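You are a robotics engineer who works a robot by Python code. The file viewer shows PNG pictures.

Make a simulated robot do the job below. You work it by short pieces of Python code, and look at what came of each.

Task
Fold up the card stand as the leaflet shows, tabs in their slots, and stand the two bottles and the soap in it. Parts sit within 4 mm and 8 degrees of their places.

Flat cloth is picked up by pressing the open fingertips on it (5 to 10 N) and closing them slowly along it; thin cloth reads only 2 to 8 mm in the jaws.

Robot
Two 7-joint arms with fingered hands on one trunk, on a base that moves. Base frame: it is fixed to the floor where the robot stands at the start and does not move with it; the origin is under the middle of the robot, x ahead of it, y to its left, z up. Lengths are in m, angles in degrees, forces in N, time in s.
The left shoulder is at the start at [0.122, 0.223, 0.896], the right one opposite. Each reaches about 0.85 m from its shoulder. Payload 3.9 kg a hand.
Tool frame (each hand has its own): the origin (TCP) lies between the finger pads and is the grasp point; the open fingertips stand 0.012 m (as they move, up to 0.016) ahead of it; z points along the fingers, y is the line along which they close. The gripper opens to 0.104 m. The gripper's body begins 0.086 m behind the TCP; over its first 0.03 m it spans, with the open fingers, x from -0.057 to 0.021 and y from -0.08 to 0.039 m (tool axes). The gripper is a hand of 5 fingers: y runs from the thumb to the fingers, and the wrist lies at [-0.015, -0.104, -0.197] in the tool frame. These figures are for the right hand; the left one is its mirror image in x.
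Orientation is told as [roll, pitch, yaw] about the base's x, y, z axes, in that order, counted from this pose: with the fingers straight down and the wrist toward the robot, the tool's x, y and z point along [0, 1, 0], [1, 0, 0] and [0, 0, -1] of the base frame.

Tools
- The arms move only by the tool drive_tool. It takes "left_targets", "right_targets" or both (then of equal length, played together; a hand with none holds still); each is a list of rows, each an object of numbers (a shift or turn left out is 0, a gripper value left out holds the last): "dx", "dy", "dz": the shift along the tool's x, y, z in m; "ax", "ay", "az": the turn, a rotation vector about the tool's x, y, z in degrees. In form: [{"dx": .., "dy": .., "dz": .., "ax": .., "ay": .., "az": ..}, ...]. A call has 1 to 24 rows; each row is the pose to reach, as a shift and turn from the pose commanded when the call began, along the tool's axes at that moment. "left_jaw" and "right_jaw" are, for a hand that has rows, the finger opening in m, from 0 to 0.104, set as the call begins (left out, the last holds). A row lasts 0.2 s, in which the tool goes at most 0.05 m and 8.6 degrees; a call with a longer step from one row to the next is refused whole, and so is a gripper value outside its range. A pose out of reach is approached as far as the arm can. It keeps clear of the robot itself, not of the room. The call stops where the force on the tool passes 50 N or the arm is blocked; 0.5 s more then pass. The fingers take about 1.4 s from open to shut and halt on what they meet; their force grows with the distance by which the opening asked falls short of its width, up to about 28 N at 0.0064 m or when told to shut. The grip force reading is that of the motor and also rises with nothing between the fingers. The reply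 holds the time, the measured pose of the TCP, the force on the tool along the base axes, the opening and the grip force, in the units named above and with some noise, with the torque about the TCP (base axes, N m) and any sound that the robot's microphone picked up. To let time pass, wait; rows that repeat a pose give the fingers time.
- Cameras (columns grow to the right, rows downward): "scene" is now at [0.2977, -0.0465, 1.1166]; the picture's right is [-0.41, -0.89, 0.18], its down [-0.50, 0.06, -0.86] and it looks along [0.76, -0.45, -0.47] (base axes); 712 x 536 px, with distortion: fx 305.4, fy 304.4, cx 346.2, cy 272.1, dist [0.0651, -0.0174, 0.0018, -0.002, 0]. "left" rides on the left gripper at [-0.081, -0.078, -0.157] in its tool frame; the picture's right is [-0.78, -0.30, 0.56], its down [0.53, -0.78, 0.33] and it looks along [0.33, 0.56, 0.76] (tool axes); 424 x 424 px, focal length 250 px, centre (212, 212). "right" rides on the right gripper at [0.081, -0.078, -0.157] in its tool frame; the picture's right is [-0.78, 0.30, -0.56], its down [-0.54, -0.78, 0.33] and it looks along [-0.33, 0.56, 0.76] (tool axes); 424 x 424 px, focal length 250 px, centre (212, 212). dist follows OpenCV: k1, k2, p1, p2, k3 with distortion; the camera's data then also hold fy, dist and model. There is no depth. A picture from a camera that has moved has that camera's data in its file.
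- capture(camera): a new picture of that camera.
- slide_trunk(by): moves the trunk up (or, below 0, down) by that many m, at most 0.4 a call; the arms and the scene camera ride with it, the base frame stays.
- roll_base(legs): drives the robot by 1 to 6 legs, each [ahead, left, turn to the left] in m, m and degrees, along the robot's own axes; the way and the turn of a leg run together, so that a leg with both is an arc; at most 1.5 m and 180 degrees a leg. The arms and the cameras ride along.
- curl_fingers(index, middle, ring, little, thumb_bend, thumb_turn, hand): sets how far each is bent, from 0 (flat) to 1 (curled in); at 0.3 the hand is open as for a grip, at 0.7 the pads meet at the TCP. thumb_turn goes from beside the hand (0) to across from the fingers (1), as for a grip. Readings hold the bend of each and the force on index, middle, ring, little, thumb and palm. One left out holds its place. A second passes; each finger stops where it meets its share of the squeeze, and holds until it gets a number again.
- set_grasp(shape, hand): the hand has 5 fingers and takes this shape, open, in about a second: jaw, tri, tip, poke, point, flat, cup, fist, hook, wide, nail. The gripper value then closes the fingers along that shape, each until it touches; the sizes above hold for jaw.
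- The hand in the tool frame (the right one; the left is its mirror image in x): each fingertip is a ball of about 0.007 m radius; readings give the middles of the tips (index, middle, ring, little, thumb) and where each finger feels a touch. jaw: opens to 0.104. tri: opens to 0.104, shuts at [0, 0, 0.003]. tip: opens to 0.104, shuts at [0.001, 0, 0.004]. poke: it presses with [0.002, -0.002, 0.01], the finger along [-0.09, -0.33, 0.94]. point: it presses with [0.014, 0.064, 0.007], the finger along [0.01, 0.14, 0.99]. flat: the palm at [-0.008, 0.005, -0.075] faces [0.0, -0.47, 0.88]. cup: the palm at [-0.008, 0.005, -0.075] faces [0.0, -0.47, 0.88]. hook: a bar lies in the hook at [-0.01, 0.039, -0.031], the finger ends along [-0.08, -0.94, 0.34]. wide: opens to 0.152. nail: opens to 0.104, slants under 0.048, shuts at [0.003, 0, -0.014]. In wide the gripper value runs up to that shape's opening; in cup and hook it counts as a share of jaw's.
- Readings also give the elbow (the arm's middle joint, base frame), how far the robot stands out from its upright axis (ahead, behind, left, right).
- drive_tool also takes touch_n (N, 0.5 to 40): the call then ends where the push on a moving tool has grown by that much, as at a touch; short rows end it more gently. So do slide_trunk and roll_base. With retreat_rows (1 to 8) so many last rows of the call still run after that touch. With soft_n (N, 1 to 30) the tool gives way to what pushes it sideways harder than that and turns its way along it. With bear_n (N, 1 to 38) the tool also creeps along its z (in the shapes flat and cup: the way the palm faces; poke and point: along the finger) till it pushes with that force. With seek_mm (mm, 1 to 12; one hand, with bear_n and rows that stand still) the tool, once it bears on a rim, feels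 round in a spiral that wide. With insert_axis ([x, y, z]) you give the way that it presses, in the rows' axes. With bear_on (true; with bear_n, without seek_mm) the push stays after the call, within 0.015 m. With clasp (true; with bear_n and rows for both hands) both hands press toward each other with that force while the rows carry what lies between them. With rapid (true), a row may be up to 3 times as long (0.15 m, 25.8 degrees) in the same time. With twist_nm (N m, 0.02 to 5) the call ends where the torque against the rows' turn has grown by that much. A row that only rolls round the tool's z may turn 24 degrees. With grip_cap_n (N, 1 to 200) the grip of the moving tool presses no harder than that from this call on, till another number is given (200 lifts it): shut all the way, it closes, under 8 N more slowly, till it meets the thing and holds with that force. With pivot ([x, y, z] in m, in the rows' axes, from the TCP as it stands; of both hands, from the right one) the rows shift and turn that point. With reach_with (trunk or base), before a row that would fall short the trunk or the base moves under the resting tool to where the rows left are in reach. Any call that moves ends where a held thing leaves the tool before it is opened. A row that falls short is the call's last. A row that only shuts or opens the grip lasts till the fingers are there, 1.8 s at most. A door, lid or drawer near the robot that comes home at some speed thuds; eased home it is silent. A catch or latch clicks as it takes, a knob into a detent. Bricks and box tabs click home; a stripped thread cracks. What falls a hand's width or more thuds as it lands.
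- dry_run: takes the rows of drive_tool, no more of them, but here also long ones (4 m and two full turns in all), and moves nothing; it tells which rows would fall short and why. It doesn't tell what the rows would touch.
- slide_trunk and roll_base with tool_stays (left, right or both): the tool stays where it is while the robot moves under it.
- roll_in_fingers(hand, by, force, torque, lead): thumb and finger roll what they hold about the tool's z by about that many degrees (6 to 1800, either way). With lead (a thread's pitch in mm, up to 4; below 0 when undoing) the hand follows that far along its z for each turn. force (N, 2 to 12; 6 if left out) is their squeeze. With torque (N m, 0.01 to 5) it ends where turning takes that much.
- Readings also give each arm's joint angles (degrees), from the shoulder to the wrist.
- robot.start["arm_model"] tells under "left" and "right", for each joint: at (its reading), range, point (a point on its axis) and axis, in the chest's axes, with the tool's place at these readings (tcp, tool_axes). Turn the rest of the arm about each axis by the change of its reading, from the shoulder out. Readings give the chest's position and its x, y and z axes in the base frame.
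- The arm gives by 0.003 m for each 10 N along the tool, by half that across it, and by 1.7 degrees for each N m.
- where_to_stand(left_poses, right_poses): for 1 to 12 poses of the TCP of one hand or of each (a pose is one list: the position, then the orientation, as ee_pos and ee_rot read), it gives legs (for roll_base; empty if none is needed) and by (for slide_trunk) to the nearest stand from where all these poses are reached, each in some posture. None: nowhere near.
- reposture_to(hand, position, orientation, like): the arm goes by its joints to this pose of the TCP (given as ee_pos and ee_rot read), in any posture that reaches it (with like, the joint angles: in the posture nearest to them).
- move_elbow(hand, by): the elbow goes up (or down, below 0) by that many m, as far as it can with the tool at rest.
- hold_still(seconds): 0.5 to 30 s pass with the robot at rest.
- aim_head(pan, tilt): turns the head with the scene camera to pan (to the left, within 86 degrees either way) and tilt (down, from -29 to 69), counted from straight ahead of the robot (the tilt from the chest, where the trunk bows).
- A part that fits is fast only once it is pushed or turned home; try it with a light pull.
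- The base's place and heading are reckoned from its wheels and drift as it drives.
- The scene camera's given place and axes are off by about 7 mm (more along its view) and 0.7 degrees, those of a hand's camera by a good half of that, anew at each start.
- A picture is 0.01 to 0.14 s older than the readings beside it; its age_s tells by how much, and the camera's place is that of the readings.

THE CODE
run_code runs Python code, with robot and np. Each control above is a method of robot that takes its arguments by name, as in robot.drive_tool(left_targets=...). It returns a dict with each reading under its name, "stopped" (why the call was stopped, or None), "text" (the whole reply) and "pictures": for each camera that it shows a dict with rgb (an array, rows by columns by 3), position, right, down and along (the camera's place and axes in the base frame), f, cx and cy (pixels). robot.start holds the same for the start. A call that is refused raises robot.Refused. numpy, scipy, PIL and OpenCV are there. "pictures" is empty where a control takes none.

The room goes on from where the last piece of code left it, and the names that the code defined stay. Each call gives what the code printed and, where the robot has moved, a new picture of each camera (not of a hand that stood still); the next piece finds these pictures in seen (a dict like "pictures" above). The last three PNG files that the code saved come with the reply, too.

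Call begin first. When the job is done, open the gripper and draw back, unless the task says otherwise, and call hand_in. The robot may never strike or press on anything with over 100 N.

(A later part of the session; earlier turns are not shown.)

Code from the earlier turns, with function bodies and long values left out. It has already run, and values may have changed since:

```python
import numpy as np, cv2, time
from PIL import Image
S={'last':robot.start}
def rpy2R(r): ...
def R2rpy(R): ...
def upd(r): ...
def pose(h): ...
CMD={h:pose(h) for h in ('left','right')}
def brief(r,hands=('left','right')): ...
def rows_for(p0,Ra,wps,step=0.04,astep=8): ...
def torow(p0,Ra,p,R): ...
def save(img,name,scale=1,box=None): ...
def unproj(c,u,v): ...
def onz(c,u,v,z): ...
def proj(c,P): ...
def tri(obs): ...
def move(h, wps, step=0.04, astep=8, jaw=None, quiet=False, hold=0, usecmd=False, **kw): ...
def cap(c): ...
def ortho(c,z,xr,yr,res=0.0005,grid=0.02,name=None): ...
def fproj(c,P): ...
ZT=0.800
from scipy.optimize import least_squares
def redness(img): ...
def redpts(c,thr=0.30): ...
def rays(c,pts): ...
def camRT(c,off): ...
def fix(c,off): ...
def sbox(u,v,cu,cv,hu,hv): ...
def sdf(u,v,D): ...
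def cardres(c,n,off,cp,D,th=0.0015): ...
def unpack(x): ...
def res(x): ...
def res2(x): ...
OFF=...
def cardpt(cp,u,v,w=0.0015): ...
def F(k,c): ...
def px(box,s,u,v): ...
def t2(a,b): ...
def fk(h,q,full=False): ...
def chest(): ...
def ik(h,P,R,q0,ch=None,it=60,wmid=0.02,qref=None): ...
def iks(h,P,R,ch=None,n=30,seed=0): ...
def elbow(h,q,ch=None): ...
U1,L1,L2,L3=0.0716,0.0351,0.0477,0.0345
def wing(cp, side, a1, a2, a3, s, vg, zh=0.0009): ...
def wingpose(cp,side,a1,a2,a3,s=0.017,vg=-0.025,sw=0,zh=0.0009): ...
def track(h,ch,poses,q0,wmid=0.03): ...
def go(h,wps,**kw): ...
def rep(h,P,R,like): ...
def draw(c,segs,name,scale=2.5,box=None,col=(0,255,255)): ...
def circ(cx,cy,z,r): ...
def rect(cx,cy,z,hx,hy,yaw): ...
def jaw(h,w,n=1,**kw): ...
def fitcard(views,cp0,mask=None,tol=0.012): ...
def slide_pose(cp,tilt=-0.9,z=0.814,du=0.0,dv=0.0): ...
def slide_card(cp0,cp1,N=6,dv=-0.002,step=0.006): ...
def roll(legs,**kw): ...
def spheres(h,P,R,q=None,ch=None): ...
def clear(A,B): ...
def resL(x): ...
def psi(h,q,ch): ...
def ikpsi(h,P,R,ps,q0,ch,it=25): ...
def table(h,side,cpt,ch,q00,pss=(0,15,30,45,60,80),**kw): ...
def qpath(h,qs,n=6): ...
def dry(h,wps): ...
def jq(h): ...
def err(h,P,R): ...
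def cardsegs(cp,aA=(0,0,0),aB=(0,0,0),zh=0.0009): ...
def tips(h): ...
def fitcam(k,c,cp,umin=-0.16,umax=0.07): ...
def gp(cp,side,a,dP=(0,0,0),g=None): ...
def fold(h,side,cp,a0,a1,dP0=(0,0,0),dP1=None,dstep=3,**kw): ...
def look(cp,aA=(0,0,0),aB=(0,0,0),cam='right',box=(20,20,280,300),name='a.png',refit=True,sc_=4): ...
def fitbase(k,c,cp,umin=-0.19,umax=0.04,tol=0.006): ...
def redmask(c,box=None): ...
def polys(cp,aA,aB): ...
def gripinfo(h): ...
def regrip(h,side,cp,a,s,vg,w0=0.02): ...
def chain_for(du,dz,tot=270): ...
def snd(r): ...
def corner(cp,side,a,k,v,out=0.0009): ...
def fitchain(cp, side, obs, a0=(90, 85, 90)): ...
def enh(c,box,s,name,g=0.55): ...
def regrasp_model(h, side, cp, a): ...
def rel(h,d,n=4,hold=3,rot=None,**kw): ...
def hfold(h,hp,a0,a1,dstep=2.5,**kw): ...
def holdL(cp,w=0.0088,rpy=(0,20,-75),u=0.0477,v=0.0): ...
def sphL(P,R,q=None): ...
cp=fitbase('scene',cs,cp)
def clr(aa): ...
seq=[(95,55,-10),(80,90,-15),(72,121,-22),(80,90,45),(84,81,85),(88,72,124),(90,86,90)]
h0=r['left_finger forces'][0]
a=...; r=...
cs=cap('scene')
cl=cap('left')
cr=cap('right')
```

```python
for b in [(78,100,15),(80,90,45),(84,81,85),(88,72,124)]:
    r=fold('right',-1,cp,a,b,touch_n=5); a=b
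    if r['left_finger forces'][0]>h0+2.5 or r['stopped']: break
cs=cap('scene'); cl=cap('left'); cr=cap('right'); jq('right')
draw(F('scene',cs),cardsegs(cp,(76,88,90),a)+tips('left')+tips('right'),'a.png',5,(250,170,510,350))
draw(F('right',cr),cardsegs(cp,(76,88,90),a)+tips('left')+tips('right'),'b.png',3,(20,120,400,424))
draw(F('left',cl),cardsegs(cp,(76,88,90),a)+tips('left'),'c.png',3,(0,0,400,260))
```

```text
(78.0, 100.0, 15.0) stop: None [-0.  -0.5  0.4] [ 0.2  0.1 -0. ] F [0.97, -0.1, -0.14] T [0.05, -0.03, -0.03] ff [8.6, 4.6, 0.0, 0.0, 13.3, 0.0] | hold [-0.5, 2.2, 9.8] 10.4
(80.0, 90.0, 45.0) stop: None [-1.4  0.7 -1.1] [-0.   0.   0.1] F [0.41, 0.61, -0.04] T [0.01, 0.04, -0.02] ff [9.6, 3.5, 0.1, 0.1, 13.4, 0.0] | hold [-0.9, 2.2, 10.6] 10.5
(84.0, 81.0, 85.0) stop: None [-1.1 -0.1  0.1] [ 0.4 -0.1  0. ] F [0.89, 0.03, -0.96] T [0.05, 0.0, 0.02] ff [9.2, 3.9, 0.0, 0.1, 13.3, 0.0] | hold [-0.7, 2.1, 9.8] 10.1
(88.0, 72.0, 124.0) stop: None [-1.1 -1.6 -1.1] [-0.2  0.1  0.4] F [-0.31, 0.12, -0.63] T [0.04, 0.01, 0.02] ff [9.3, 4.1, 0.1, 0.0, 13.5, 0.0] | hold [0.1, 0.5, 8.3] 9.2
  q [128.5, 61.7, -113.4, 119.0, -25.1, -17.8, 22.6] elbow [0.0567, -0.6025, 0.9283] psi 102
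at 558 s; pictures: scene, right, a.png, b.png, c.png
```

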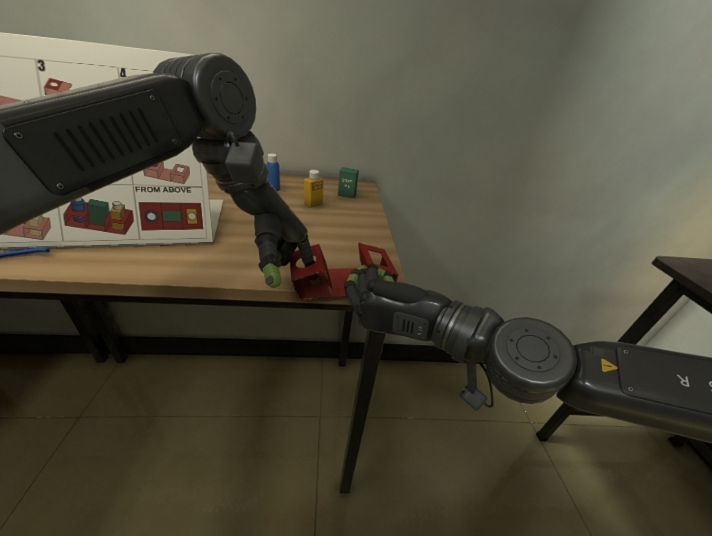

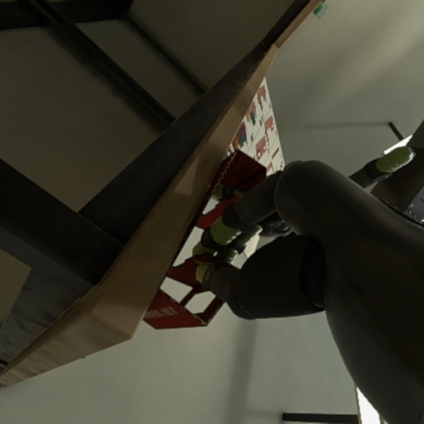

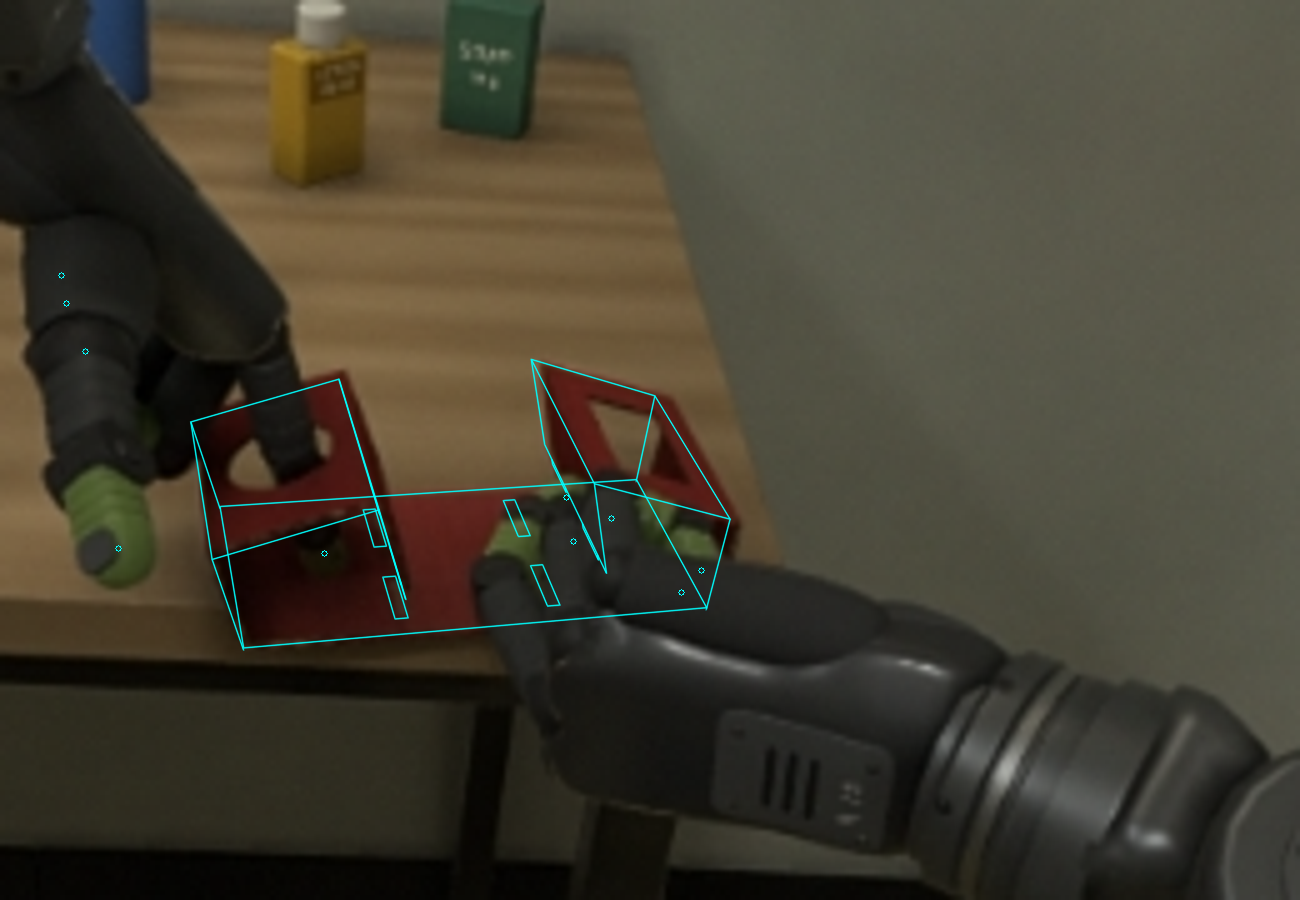

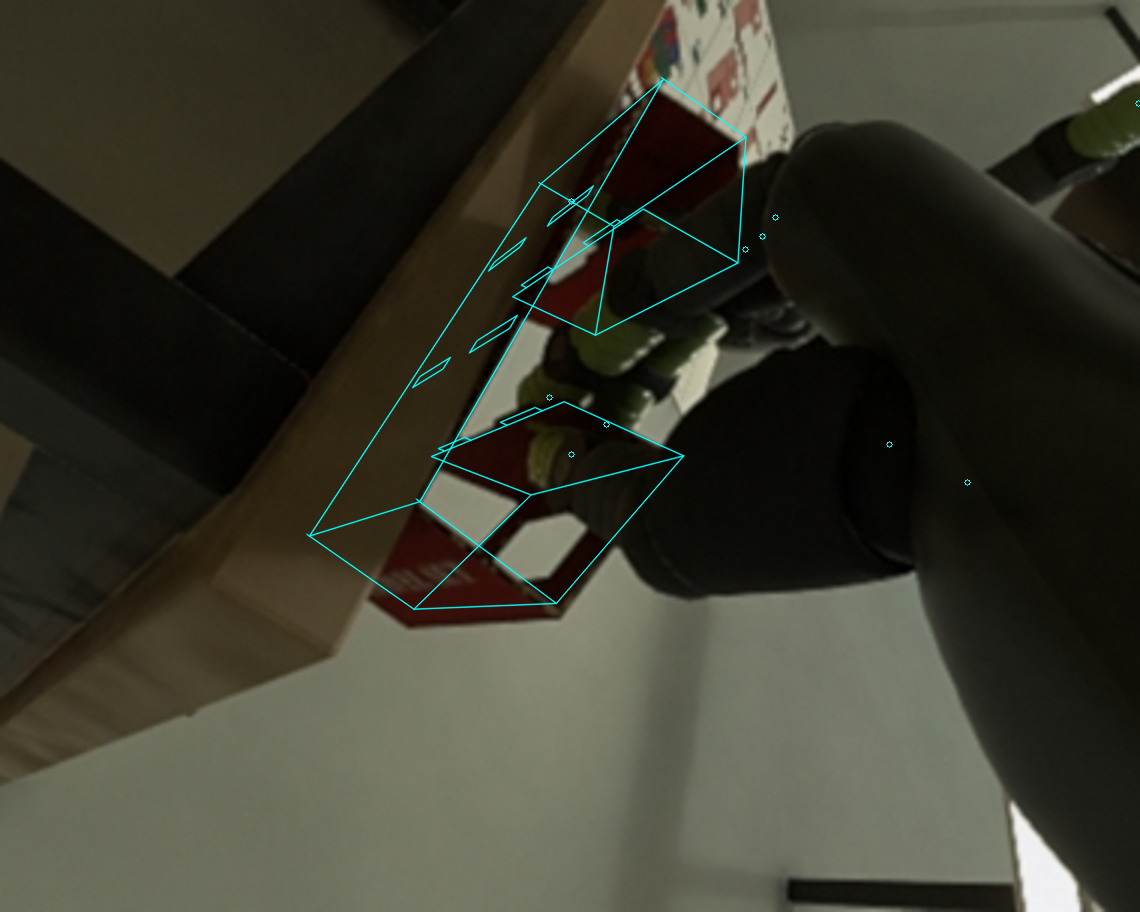

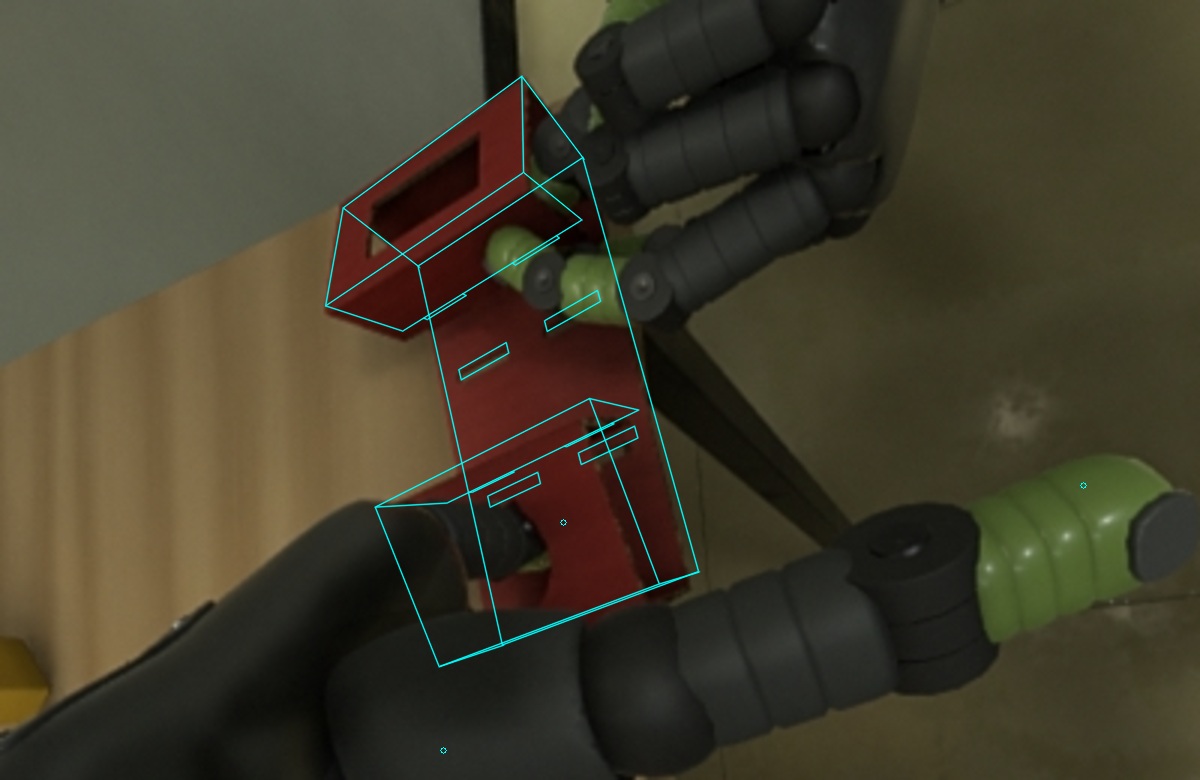

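```python
b=(87,81,95); r=fold('right',-1,cp,a,b,touch_n=5); a=b
r=upd(robot.drive_tool(right_targets=[{}]*4,right_jaw=0.012)); brief(r)
P,R=CMD['right']
r=move('right',[(P-0.05*R[:,2],R)],step=0.005,usecmd=True,hold=2,touch_n=3)
cs=cap('scene'); cl=cap('left'); cr=cap('right'); jq('right')
draw(F('scene',cs),cardsegs(cp,(76,88,90),a)+tips('left')+tips('right'),'a.png',6,(270,200,440,330))
draw(F('left',cl),cardsegs(cp,(76,88,90),a)+tips('left'),'c.png',4,(80,0,300,240))
```

```text
(87.0, 81.0, 95.0) stop: None [-0.7 -1.4 -1.6] [0.1 0.2 0.1] F [0.63, 0.4, 0.0] T [-0.01, -0.02, 0.0] ff [9.0, 4.7, 0.0, 0.0, 14.0, 0.1] | hold [-0.6, 1.2, 8.2] 8.8
t 562.3 stopped: None
  left [0.4419, -0.1088, 0.8244] [-0.1, 18.8, -73.0] F [0.0, 1.2, 9.6] w 0.1488 ff [9.0, 0.1, 0.1, 0.0, 0.0, 0.0]
  right [0.4336, -0.2509, 0.823] [-89.8, -14.0, 92.6] F [0.2, 0.8, -0.1] w 0.0117 ff [0.0, 0.0, 0.1, 0.0, 0.0, 0.0]
t 564.9 stopped: None
  right [0.385, -0.2522, 0.8233] [-89.8, -14.0, 92.5] F [-0.3, -0.6, -0.6] w 0.0117 ff [0.1, 0.0, 0.1, 0.1, 0.0, 0.0]
  q [101.1, 67.7, -90.7, 128.4, -45.5, -27.0, 44.5] elbow [0.0302, -0.6185, 0.8557] psi 92
at 565 s; pictures: scene, right, a.png, c.png
```

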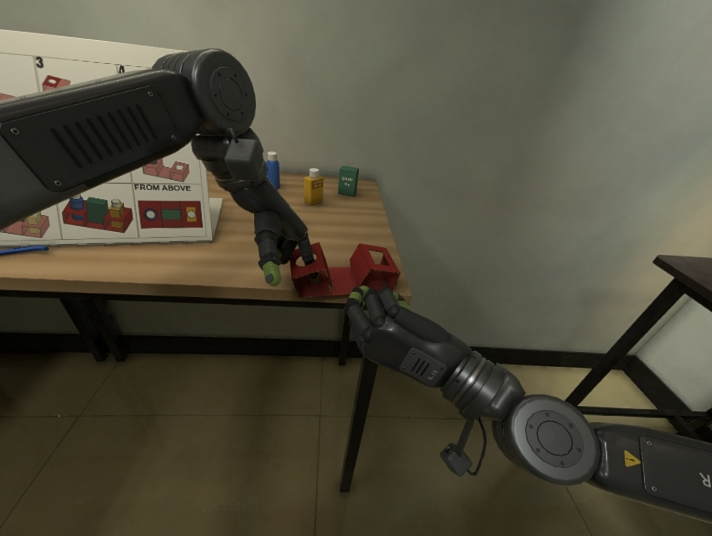

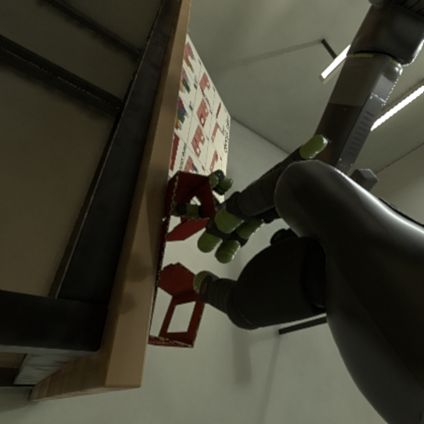

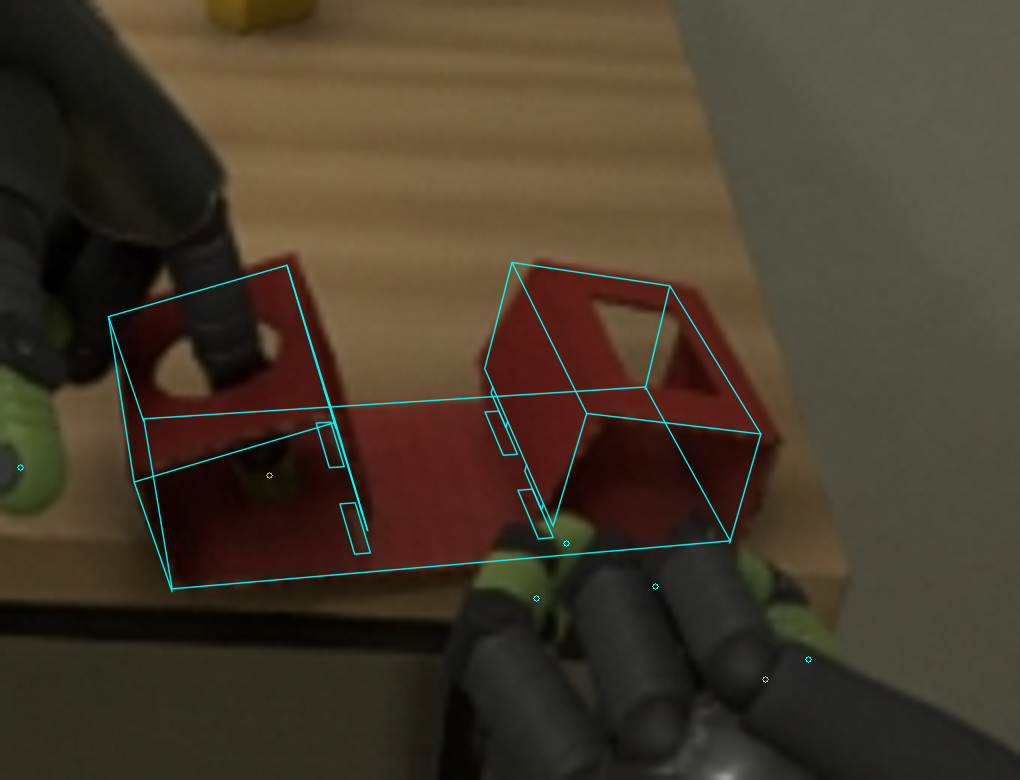

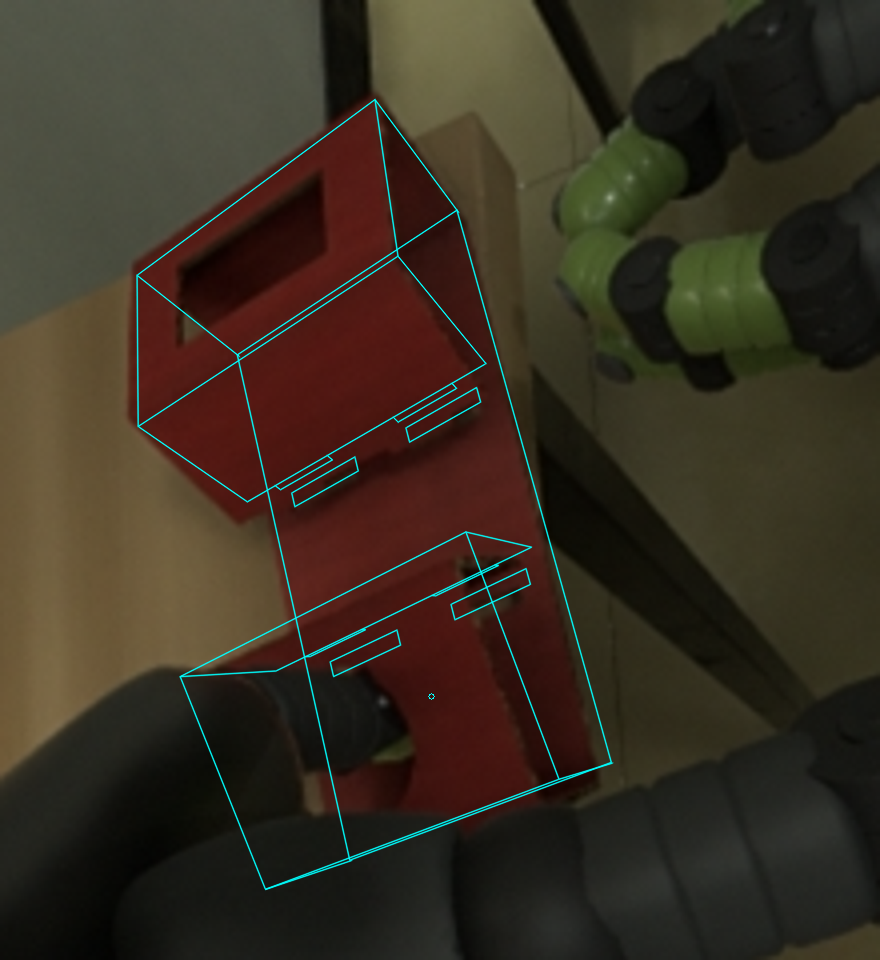

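```python
def Rroll(th,cp_=None):
    c_=cp if cp_ is None else cp_
    P,d,n,ev=wing(c_,-1,th,0,0,0,0); y=-n; return np.stack([np.cross(y,ev),y,ev],1)
def clrP(Pr,Rr,q0=None):
    P,R=pose('left'); A=sphL(P,R,np.array(S['last']['left_joint angles']))
    q,e=ik('right',Pr,Rr,np.array(S['last']['right_joint angles']) if q0 is None else q0)
    d,i=clear(A,spheres('right',Pr,Rr,q)); return round(float(d),3),int(i[0]),int(i[1])
Pm=np.array([0.385,-0.275,0.845])
w=[(Pm,Rroll(t)) for t in (240,210,180,150,120,90)]
print(dry('right',w))
q90=np.array([70,19,-45,115,-45,-95,130.])
print([clrP(*x,q90) for x in w])
for du in (0.02,0.024):
  for dx in (-0.03,0):
    print(du,dx,clrP(cardpt(cp,du,-0.024+dx,0.025),Rroll(90),q90),clrP(cardpt(cp,du,-0.024+dx,0.03),Rroll(105),q90))
print(tips('left')[4]-np.r_[cp[:2],ZT])
```

```text
every row is in reach
[(0.095, 14, 0), (0.095, 14, 0), (0.095, 14, 0), (0.095, 14, 0), (0.086, 15, 9), (0.094, 15, 4)]
0.02 -0.03 (0.038, 14, 0) (0.037, 14, 0)
0.02 0 (0.015, 14, 0) (0.014, 14, 0)
0.024 -0.03 (0.036, 14, 0) (0.035, 14, 0)
0.024 0 (0.013, 14, 0) (0.011, 14, 0)
[[-0.1198  0.1001  0.1016]]
at 565 s; pictures: scene
```

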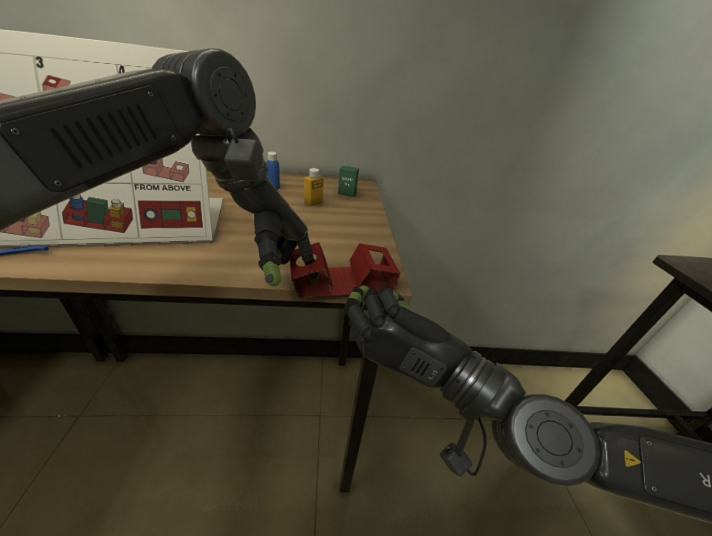

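```python
r=rel('left',[0,0,0.002],n=2,hold=3)
r=move('right',w[:3],step=0.02,hold=1); jq('right')
t=dry('right',w[3:]); print(t)
if 'every row' in t:
    r=move('right',w[3:],step=0.02,hold=2); jq('right')
brief(S['last'])
cs=cap('scene'); cl=cap('left'); cr=cap('right')
draw(F('scene',cs),cardsegs(cp,(76,88,90),(78,87,82))+tips('left')+tips('right'),'a.png',6,(270,200,440,330))
```

```text
t 566.0 stopped: None
  left [0.4414, -0.1072, 0.8253] [-0.1, 19.1, -72.9] F [-0.1, 0.0, 6.8] w 0.1488 ff [6.7, 0.0, 0.0, 0.0, 0.0, 0.1]
   mean [-0.54, 1.0, 6.7]
t 568.9 stopped: None
  right [0.3848, -0.2739, 0.8457] [-173.9, -89.6, 176.6] F [-0.6, -0.4, 0.0] w 0.0117 ff [0.0, 0.0, 0.0, 0.0, 0.0, 0.0]
  q [76.6, 53.0, -77.0, 124.1, -68.6, -72.8, 106.7] elbow [0.0638, -0.573, 0.7629] psi 80
every row is in reach
t 571.8 stopped: None
  right [0.3838, -0.2749, 0.8464] [89.6, 0.2, -87.5] F [0.3, 0.0, 0.6] w 0.0117 ff [0.1, 0.0, 0.1, 0.0, 0.0, 0.0]
  q [58.1, 12.9, -42.0, 124.8, -52.8, -99.2, 134.9] elbow [0.083, -0.3841, 0.6314] psi 31
t 571.8 stopped: None
  left [0.4414, -0.107, 0.8252] [-0.1, 19.1, -72.9] F [0.3, 0.3, 6.3] w 0.1487 ff [6.5, 0.0, 0.0, 0.0, 0.0, 0.0]
  right [0.3838, -0.2749, 0.8464] [89.6, 0.2, -87.5] F [0.3, 0.0, 0.6] w 0.0117 ff [0.1, 0.0, 0.1, 0.0, 0.0, 0.0]
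at 572 s; pictures: scene, right, a.png
```

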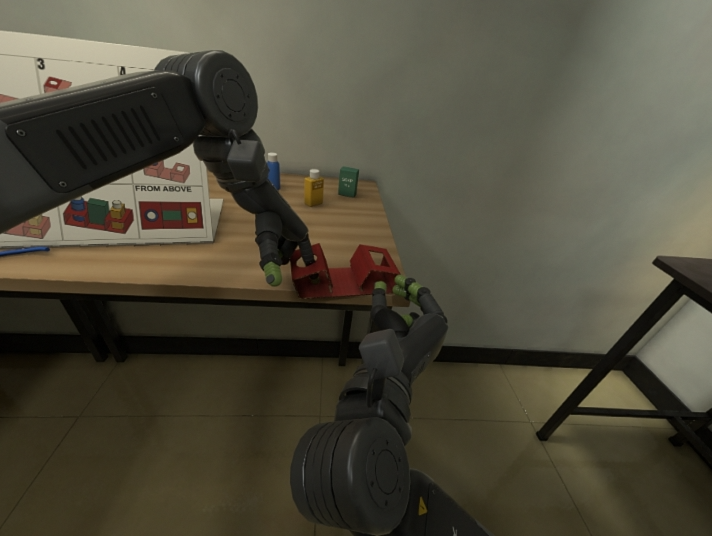

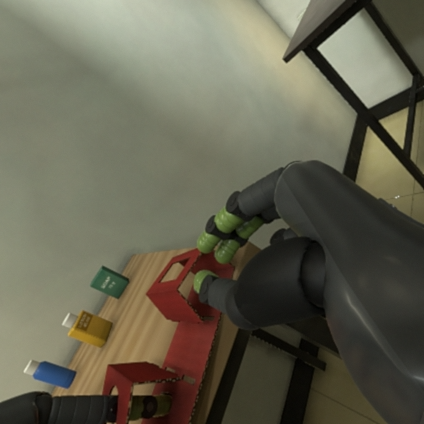

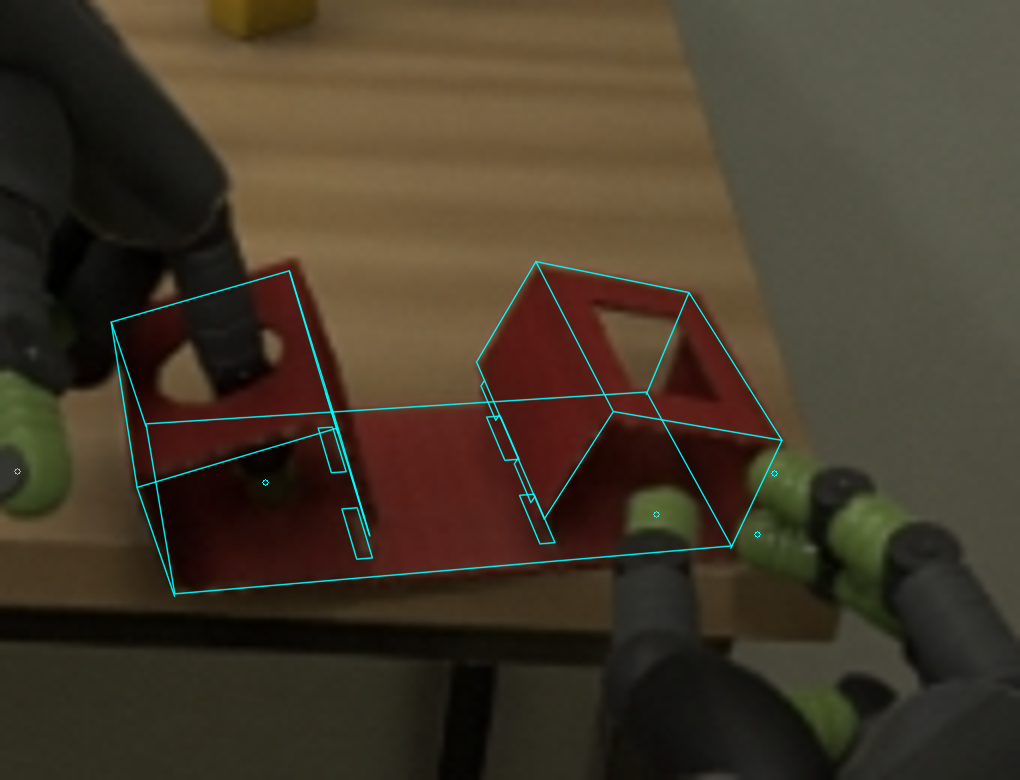

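```python
from scipy.ndimage import map_coordinates
def slabs(cp,aA,aB,th=0.0018,hw=0.0353):
    ev=np.array([np.cos(cp[2]),np.sin(cp[2]),0]);e1=np.array([-np.sin(cp[2]),np.cos(cp[2]),0]);ez=np.array([0,0,1.])
    c0=np.array([cp[0],cp[1],ZT+0.0009]); out=[]
    mk=lambda p,q,n: np.array([x+ev*s*hw+n*t*th/2 for x in (p,q) for s in (1,-1) for t in (1,-1)])
    out.append(mk(c0-e1*U1,c0+e1*U1,ez))
    for side,a in ((1,aA),(-1,aB)):
        eu=e1*side; dd=lambda t: eu*np.cos(np.radians(t))+ez*np.sin(np.radians(t)); p=c0+eu*U1; t=0
        for L,ai in zip((L1,L2,L3),a):
            t+=ai; q=p+dd(t)*L; out.append(mk(p,q,dd(t+90))); p=q
    return out
def hulls(c,sl):
    H=[]
    for s in sl:
        uv=fproj(c,s); i=cv2.convexHull(uv.astype(np.float32),returnPoints=False)[:,0]; h=uv[i]
        e=np.roll(h,-1,0)-h; n=np.stack([e[:,1],-e[:,0]],1); n/=np.maximum(np.linalg.norm(n,axis=1,keepdims=True),1e-9)
        if ((h.mean(0)-h[0])@n[0])>0: n=-n
        H.append((h,n))
    return H
def sdist(H,pts): return np.min([((pts[:,None]-h[None])*n[None]).sum(2).max(1) for h,n in H],0)
def edgepts(c,H,rng=4):
    im=c['rgb'].astype(float); out=[]; ts=np.arange(-rng-2,rng+2.01,0.25)
    for h,n in H:
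        for i in range(len(h)):
            a_,b_=h[i],h[(i+1)%len(h)]; L=np.linalg.norm(b_-a_)
            if L<5: continue
            for s in np.arange(2,L-1.9,1.2):
                p=a_+(b_-a_)*s/L
                if not(6<p[0]<im.shape[1]-7 and 6<p[1]<im.shape[0]-7): continue
                if (sdist(H,p[None]+n[i]*np.array([[0.7],[2.5]]))<np.array([0.3,1.5])).any(): continue
                q=p+ts[:,None]*n[i]; pr=np.stack([map_coordinates(im[...,k],[q[:,1],q[:,0]],order=1) for k in range(3)],1)
                g=pr[:,1]; best=None
                for j in range(8,len(ts)-8):
                    I,O=pr[j-8],pr[j+8]
                    if I[0]>1.9*I[1] and I[0]>30 and O[1]>55 and O[0]<1.6*O[1] and O[0]>0.93*O[1] and O[1]>I[1]+25:
                        m=(I[1]+O[1])/2
                        if g[j]<=m<g[j+1]:
                            t=ts[j]+0.25*(m-g[j])/(g[j+1]-g[j])
                            if best is None or abs(t)<abs(best): best=t
                if best is not None: out.append(p+best*n[i])
    return np.array(out).reshape(-1,2)
def fitall(views,cp,aA,aB,free=(1,)*9,sig={'scene':0.25,'left':2,'right':1.5},rngs=(5,3,2),quiet=False):
    x=np.r_[cp[0]*1000,cp[1]*1000,np.degrees(cp[2]),aA,aB,np.zeros(6*len(views))].astype(float); x0=x.copy()
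    fr=np.r_[free,np.ones(6*len(views))].astype(bool); sc=np.array([.002]*3+[.006]*3)
    def un(x): return np.array([x[0]/1000,x[1]/1000,np.radians(x[2])]),x[3:6],x[6:9],[fix(c,OFF[k]+x[9+6*j:15+6*j]*sc*sig[k]) for j,(k,c) in enumerate(views)]
    for rg in rngs:
        c_,A,B,cams=un(x); sl=slabs(c_,A,B); pts=[edgepts(c,hulls(c,sl),rg) for c in cams]
        def f(y):
            z=x.copy(); z[fr]=y; c_,A,B,cams=un(z); sl=slabs(c_,A,B)
            return np.r_[np.concatenate([sdist(hulls(c,sl),p) for c,p in zip(cams,pts) if len(p)]),z[9:]*0.5,(z[3:9]-x0[3:9])*0.03]
        r=least_squares(f,x[fr],loss='soft_l1',f_scale=0.4,diff_step=None,x_scale=1.0); x[fr]=r.x
    c_,A,B,cams=un(x); sl=slabs(c_,A,B)
    if not quiet:
        print('cp',np.round(c_[:2],4),'yaw %.2f'%x[2],'A',np.round(A,1),'B',np.round(B,1),[(k,len(p),round(float(np.median(np.abs(sdist(hulls(c,sl),p)))),2) if len(p) else None) for (k,_),c,p in zip(views,cams,pts)])
        for sd,aa in ((1,A),(-1,B)):
            tip=corner(c_,sd,aa,3,0,0); eu=np.array([-np.sin(c_[2]),np.cos(c_[2])])*sd
            print('   side',sd,'edge u %.4f z %.4f sum %.1f'%((tip[:2]-c_[:2])@eu,tip[2]-ZT,sum(aa)))
    S['pts']=pts; S['cams']=cams; S['x']=x
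    return c_,tuple(A),tuple(B)
def show(j,cp,aA,aB,name,scale,box,extra=[]):
    im=draw(S['cams'][j],cardsegs(cp,aA,aB)+extra,None,scale,box)
    for p in S['pts'][j]:
        q=(p-np.array(box[:2])+0.5)*scale-0.5; cv2.circle(im,(int(round(q[0])),int(round(q[1]))),1,(255,255,0),-1)
    Image.fromarray(im).save(name)
cp1,aA,aB=fitall([('scene',cs)],cp,(76,88,90),(78,87,82))
cp1,aA,aB=fitall([('scene',cs),('left',cl),('right',cr)],cp1,aA,aB,rngs=(7,4,2))
show(0,cp1,aA,aB,'a.png',7,(280,230,420,320)); show(1,cp1,aA,aB,'b.png',4,(80,0,300,240)); show(2,cp1,aA,aB,'c.png',5,(80,230,260,424))
```

```text
cp [ 0.4564 -0.2296] yaw 0.40 A [72.5 87.7 90.2] B [84.2 82.9 80.5] [('scene', 128, 0.06)]
   side 1 edge u 0.0257 z 0.0180 sum 250.5
   side -1 edge u 0.0155 z 0.0146 sum 247.5
cp [ 0.4562 -0.229 ] yaw 0.50 A [72.9 87.7 89.4] B [84.  83.4 80.9] [('scene', 129, 0.08), ('left', 230, 0.08), ('right', 282, 0.14)]
   side 1 edge u 0.0251 z 0.0179 sum 249.9
   side -1 edge u 0.0159 z 0.0142 sum 248.3
at 572 s; pictures: a.png, b.png, c.png
```

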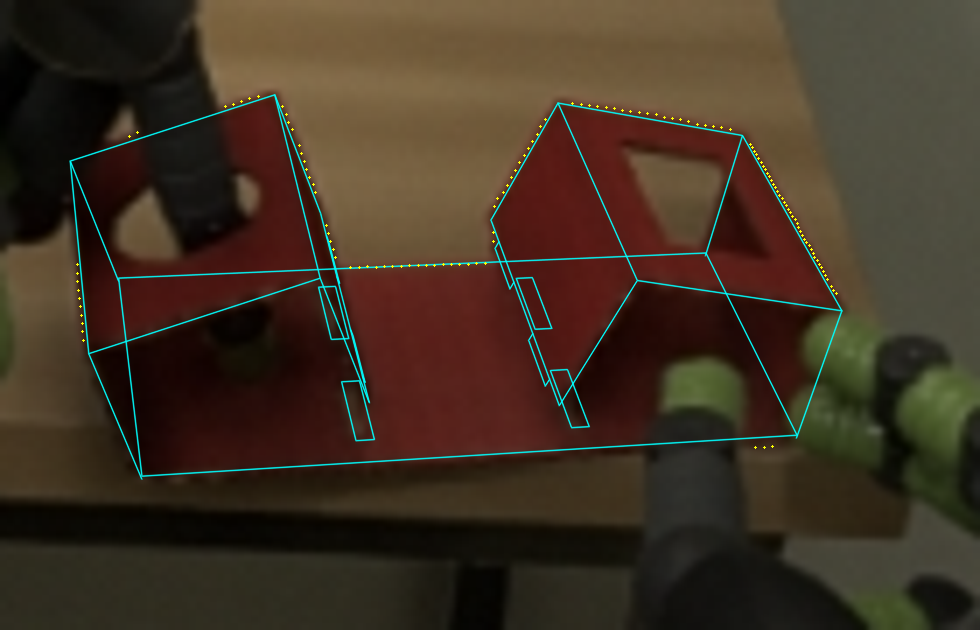

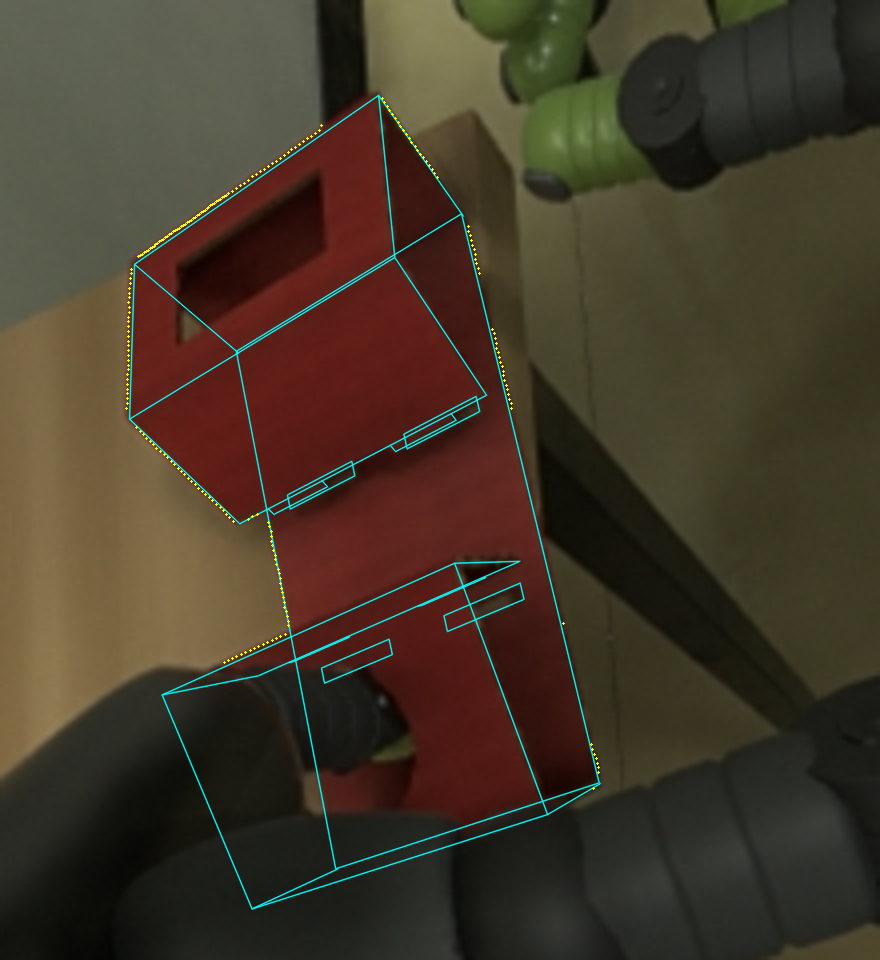

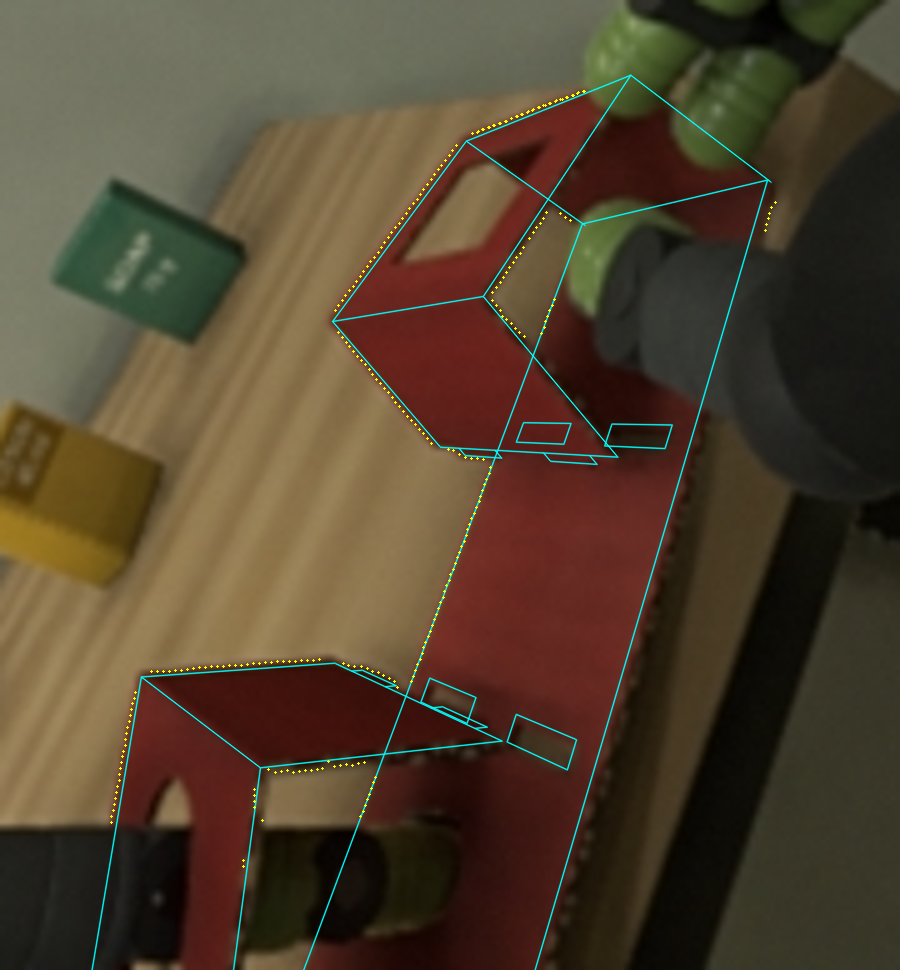

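```python
cp=cp1
r=rel('left',[0,0,0.008],n=6,hold=3); print(tips('left')[0])
r=upd(robot.curl_fingers(hand='left',thumb_bend=0.7)); r=upd(robot.hold_still(seconds=1.0)); print(r['left_bend'],r['left_fingertips'],r['left_finger forces'])
print('thumb',tips('left')[4]-np.r_[cp[:2],ZT])
t=tips('left')[0][0]; tgt=cardpt(cp,0.0440,0.0)
r=rel('left',[tgt[0]-t[0],tgt[1]-t[1],0],n=6,hold=3,touch_n=2); print(tips('left')[0],tgt)
cs=cap('scene'); cl=cap('left'); cr=cap('right')
cp,aA,aB=fitall([('scene',cs),('left',cl),('right',cr)],cp,aA,aB,rngs=(6,4,2))
show(0,cp,aA,aB,'a.png',6,(250,200,420,320),tips('left')); show(2,cp,aA,aB,'c.png',5,(20,230,260,424),tips('left'))
```

```text
t 573.7 stopped: None
  left [0.4413, -0.1075, 0.829] [-0.1, 20.1, -73.0] F [-0.7, 0.3, -0.3] w 0.1481 ff [0.0, 0.0, 0.0, 0.0, 0.0, 0.0]
   mean [-0.01, -0.22, -0.03]
[[ 0.455  -0.1794  0.8091]]
[0.17, 1.0, 1.0, 1.0, 0.33, 0.13] [[-0.0079, 0.0752, -0.0063], [0.0095, -0.0076, -0.0571], [0.025, -0.0101, -0.0636], [0.037, -0.009, -0.0664], [-0.0929, 0.0019, -0.0511]] [0.1, 0.0, 0.1, 0.0, 0.1, 0.1]
thumb [[-0.0981  0.0759  0.0762]]
t 578.2 stopped: None
  left [0.4439, -0.1118, 0.8304] [-0.1, 20.1, -73.1] F [-0.2, -0.1, -0.5] w 0.1104 ff [0.0, 0.0, 0.0, 0.0, 0.0, 0.1]
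   mean [-0.13, -0.01, 0.15]
[[ 0.4575 -0.1837  0.8105]] [ 0.4558 -0.185   0.8015]
cp [ 0.4533 -0.2299] yaw 2.96 A [72.6 87.1 89.1] B [83.7 83.4 81. ] [('scene', 121, 0.07), ('left', 226, 0.05), ('right', 271, 0.13)]
   side 1 edge u 0.0249 z 0.0187 sum 248.9
   side -1 edge u 0.0161 z 0.0144 sum 248.2
at 578 s; pictures: scene, left, a.png, c.png
```

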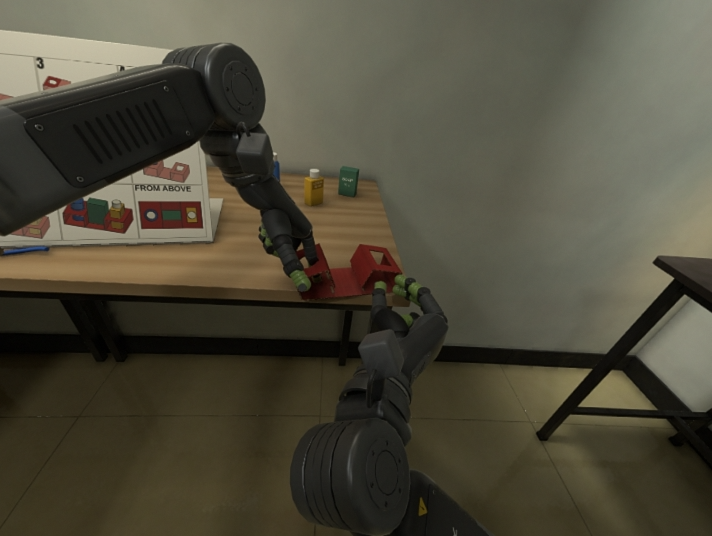

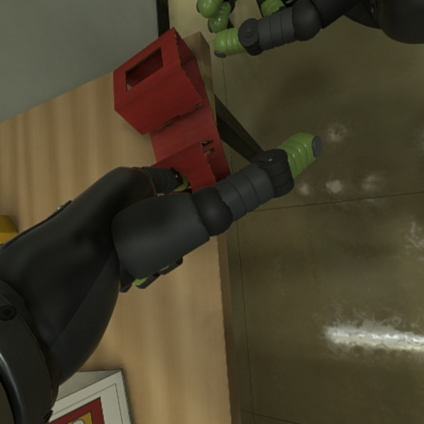

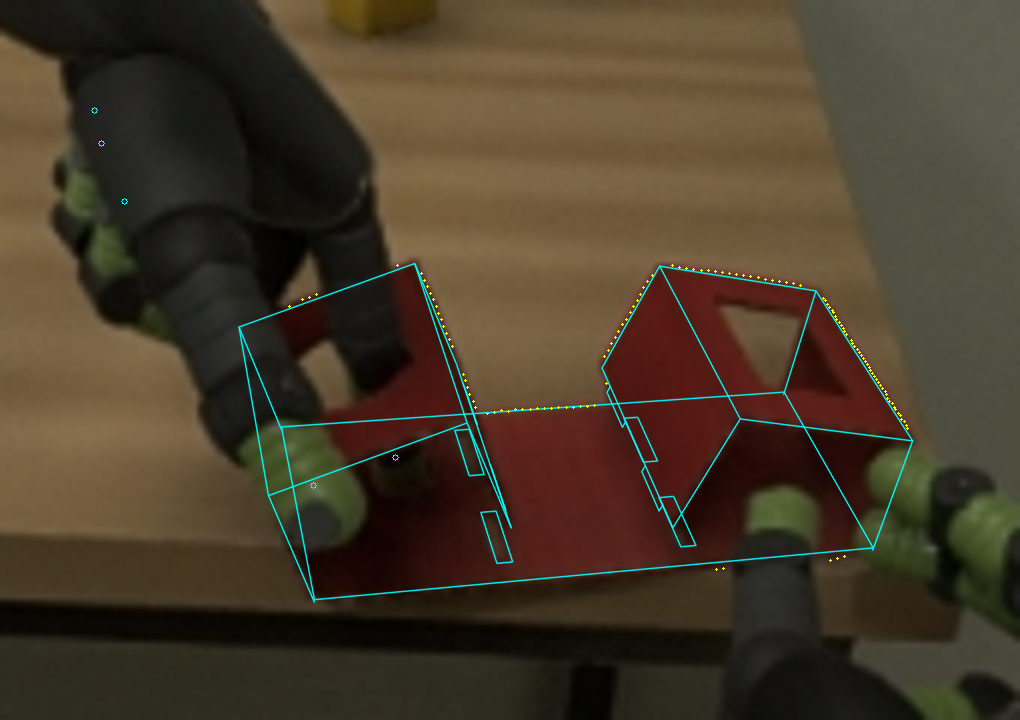

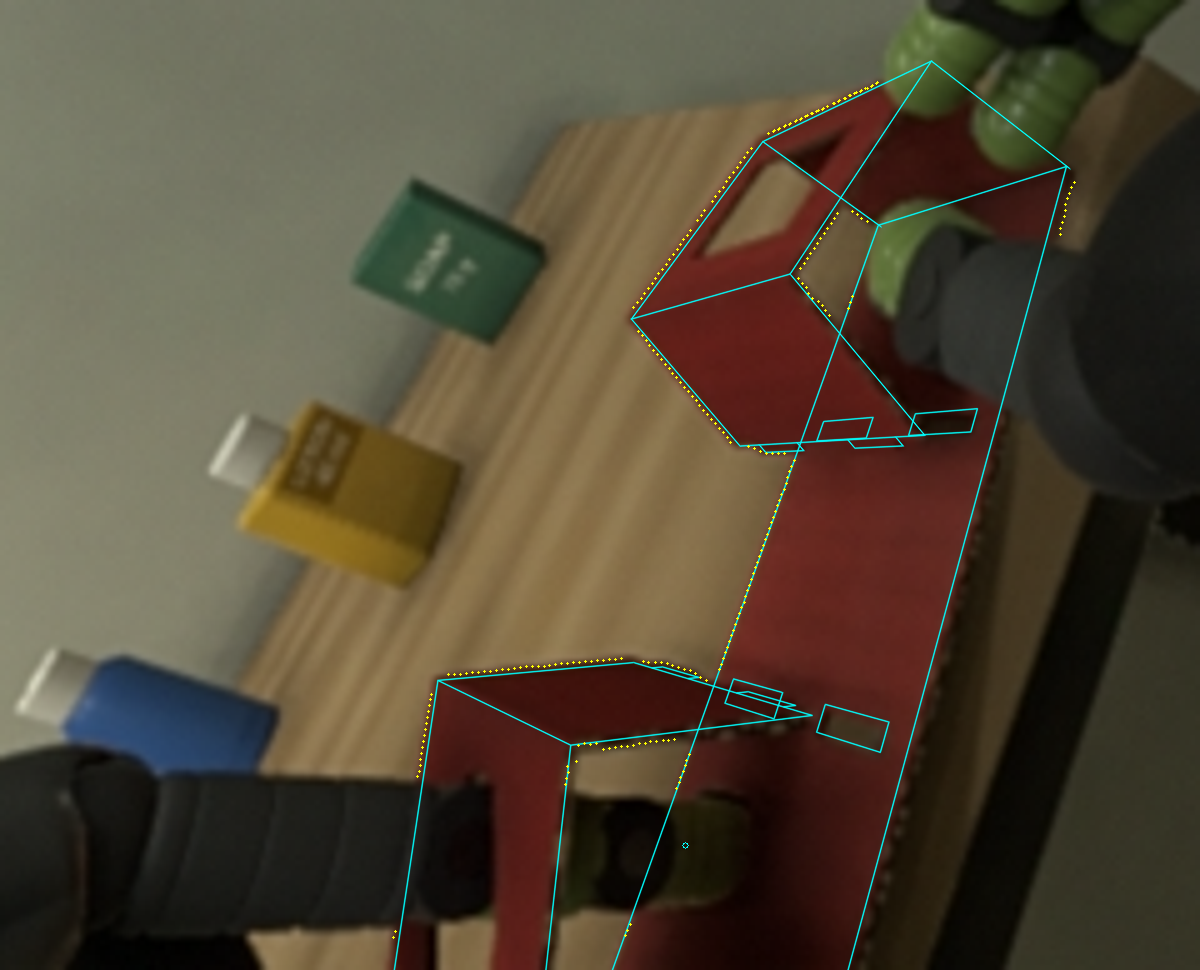

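```python
r=upd(robot.curl_fingers(hand='left',thumb_bend=0.48)); r=upd(robot.hold_still(seconds=0.8))
t=tips('left')[0][0]; tgt=cardpt(cp,0.0455,0.0005)
r=rel('left',[tgt[0]-t[0],tgt[1]-t[1],0],n=6,hold=3,touch_n=2); print(tips('left')[0],tgt)
r=rel('left',[0,0,-0.008],n=12,hold=3,touch_n=3)
for i in range(4):
    r=upd(robot.hold_still(seconds=0.6)); print(r['left_mean force'],r['left_finger forces'][0])
    if r['left_finger forces'][0]>3.5: break
    r=rel('left',[0,0,-0.001],n=2,hold=1)
print(tips('left')[0],'thumb',tips('left')[4]-np.r_[cp[:2],ZT])
cs=cap('scene'); cl=cap('left'); cr=cap('right')
cp,aA,aB=fitall([('scene',cs),('left',cl),('right',cr)],cp,aA,aB,rngs=(6,4,2))
show(0,cp,aA,aB,'a.png',6,(250,200,420,320),tips('left')); show(2,cp,aA,aB,'c.png',5,(20,230,260,424),tips('left'))
def uv(P): 
    d=np.array(P).ravel()-np.r_[cp[:2],ZT]; return np.round([-d[0]*np.sin(cp[2])+d[1]*np.cos(cp[2]),d[0]*np.cos(cp[2])+d[1]*np.sin(cp[2]),d[2]],4)
print('tip u,v,w',uv(tips('left')[0]))
```

```text
t 582.3 stopped: None
  left [0.4351, -0.1126, 0.8316] [-0.1, 20.1, -73.0] F [0.7, -0.9, 0.4] w 0.1372 ff [0.1, 0.0, 0.1, 0.0, 0.0, 0.1]
   mean [-0.05, 0.13, 0.27]
[[ 0.4488 -0.1845  0.8117]] [ 0.4515 -0.1845  0.8015]
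t 584.6 stopped: stopped in row 9 (left hand): the force on the tool changed by as much as was asked; the commanded pose now lies on the row's line, as far along as the tool got
  left [0.4358, -0.1139, 0.8271] [-0.2, 19.6, -73.1] F [0.1, 0.3, 1.7] w 0.1373 ff [1.7, 0.0, 0.0, 0.0, 0.1, 0.0]
   mean None
[-0.2, 0.07, 1.31] 1.0
t 586.1 stopped: None
  left [0.4362, -0.1135, 0.8271] [0.0, 19.7, -73.0] F [-0.4, 0.4, 3.3] w 0.1377 ff [2.9, 0.0, 0.1, 0.1, 0.1, 0.0]
   mean None
[-0.14, 0.51, 3.48] 3.1
t 587.4 stopped: None
  left [0.4361, -0.1121, 0.8258] [0.0, 19.6, -73.0] F [-0.9, 0.4, 4.2] w 0.1376 ff [4.1, 0.1, 0.0, 0.0, 0.1, 0.0]
   mean None
[-0.37, 0.63, 4.41] 4.3
[[ 0.4512 -0.1876  0.808 ]] thumb [[-0.1167  0.0905  0.0968]]
cp [ 0.4524 -0.2327] yaw 5.11 A [74.8 87.1 89.1] B [83.4 83.5 80.9] [('scene', 136, 0.08), ('left', 182, 0.07), ('right', 274, 0.13)]
   side 1 edge u 0.0242 z 0.0170 sum 251.0
   side -1 edge u 0.0161 z 0.0146 sum 247.8
tip u,v,w [0.045  0.0028 0.008 ]
at 588 s; pictures: scene, left, a.png, c.png
```

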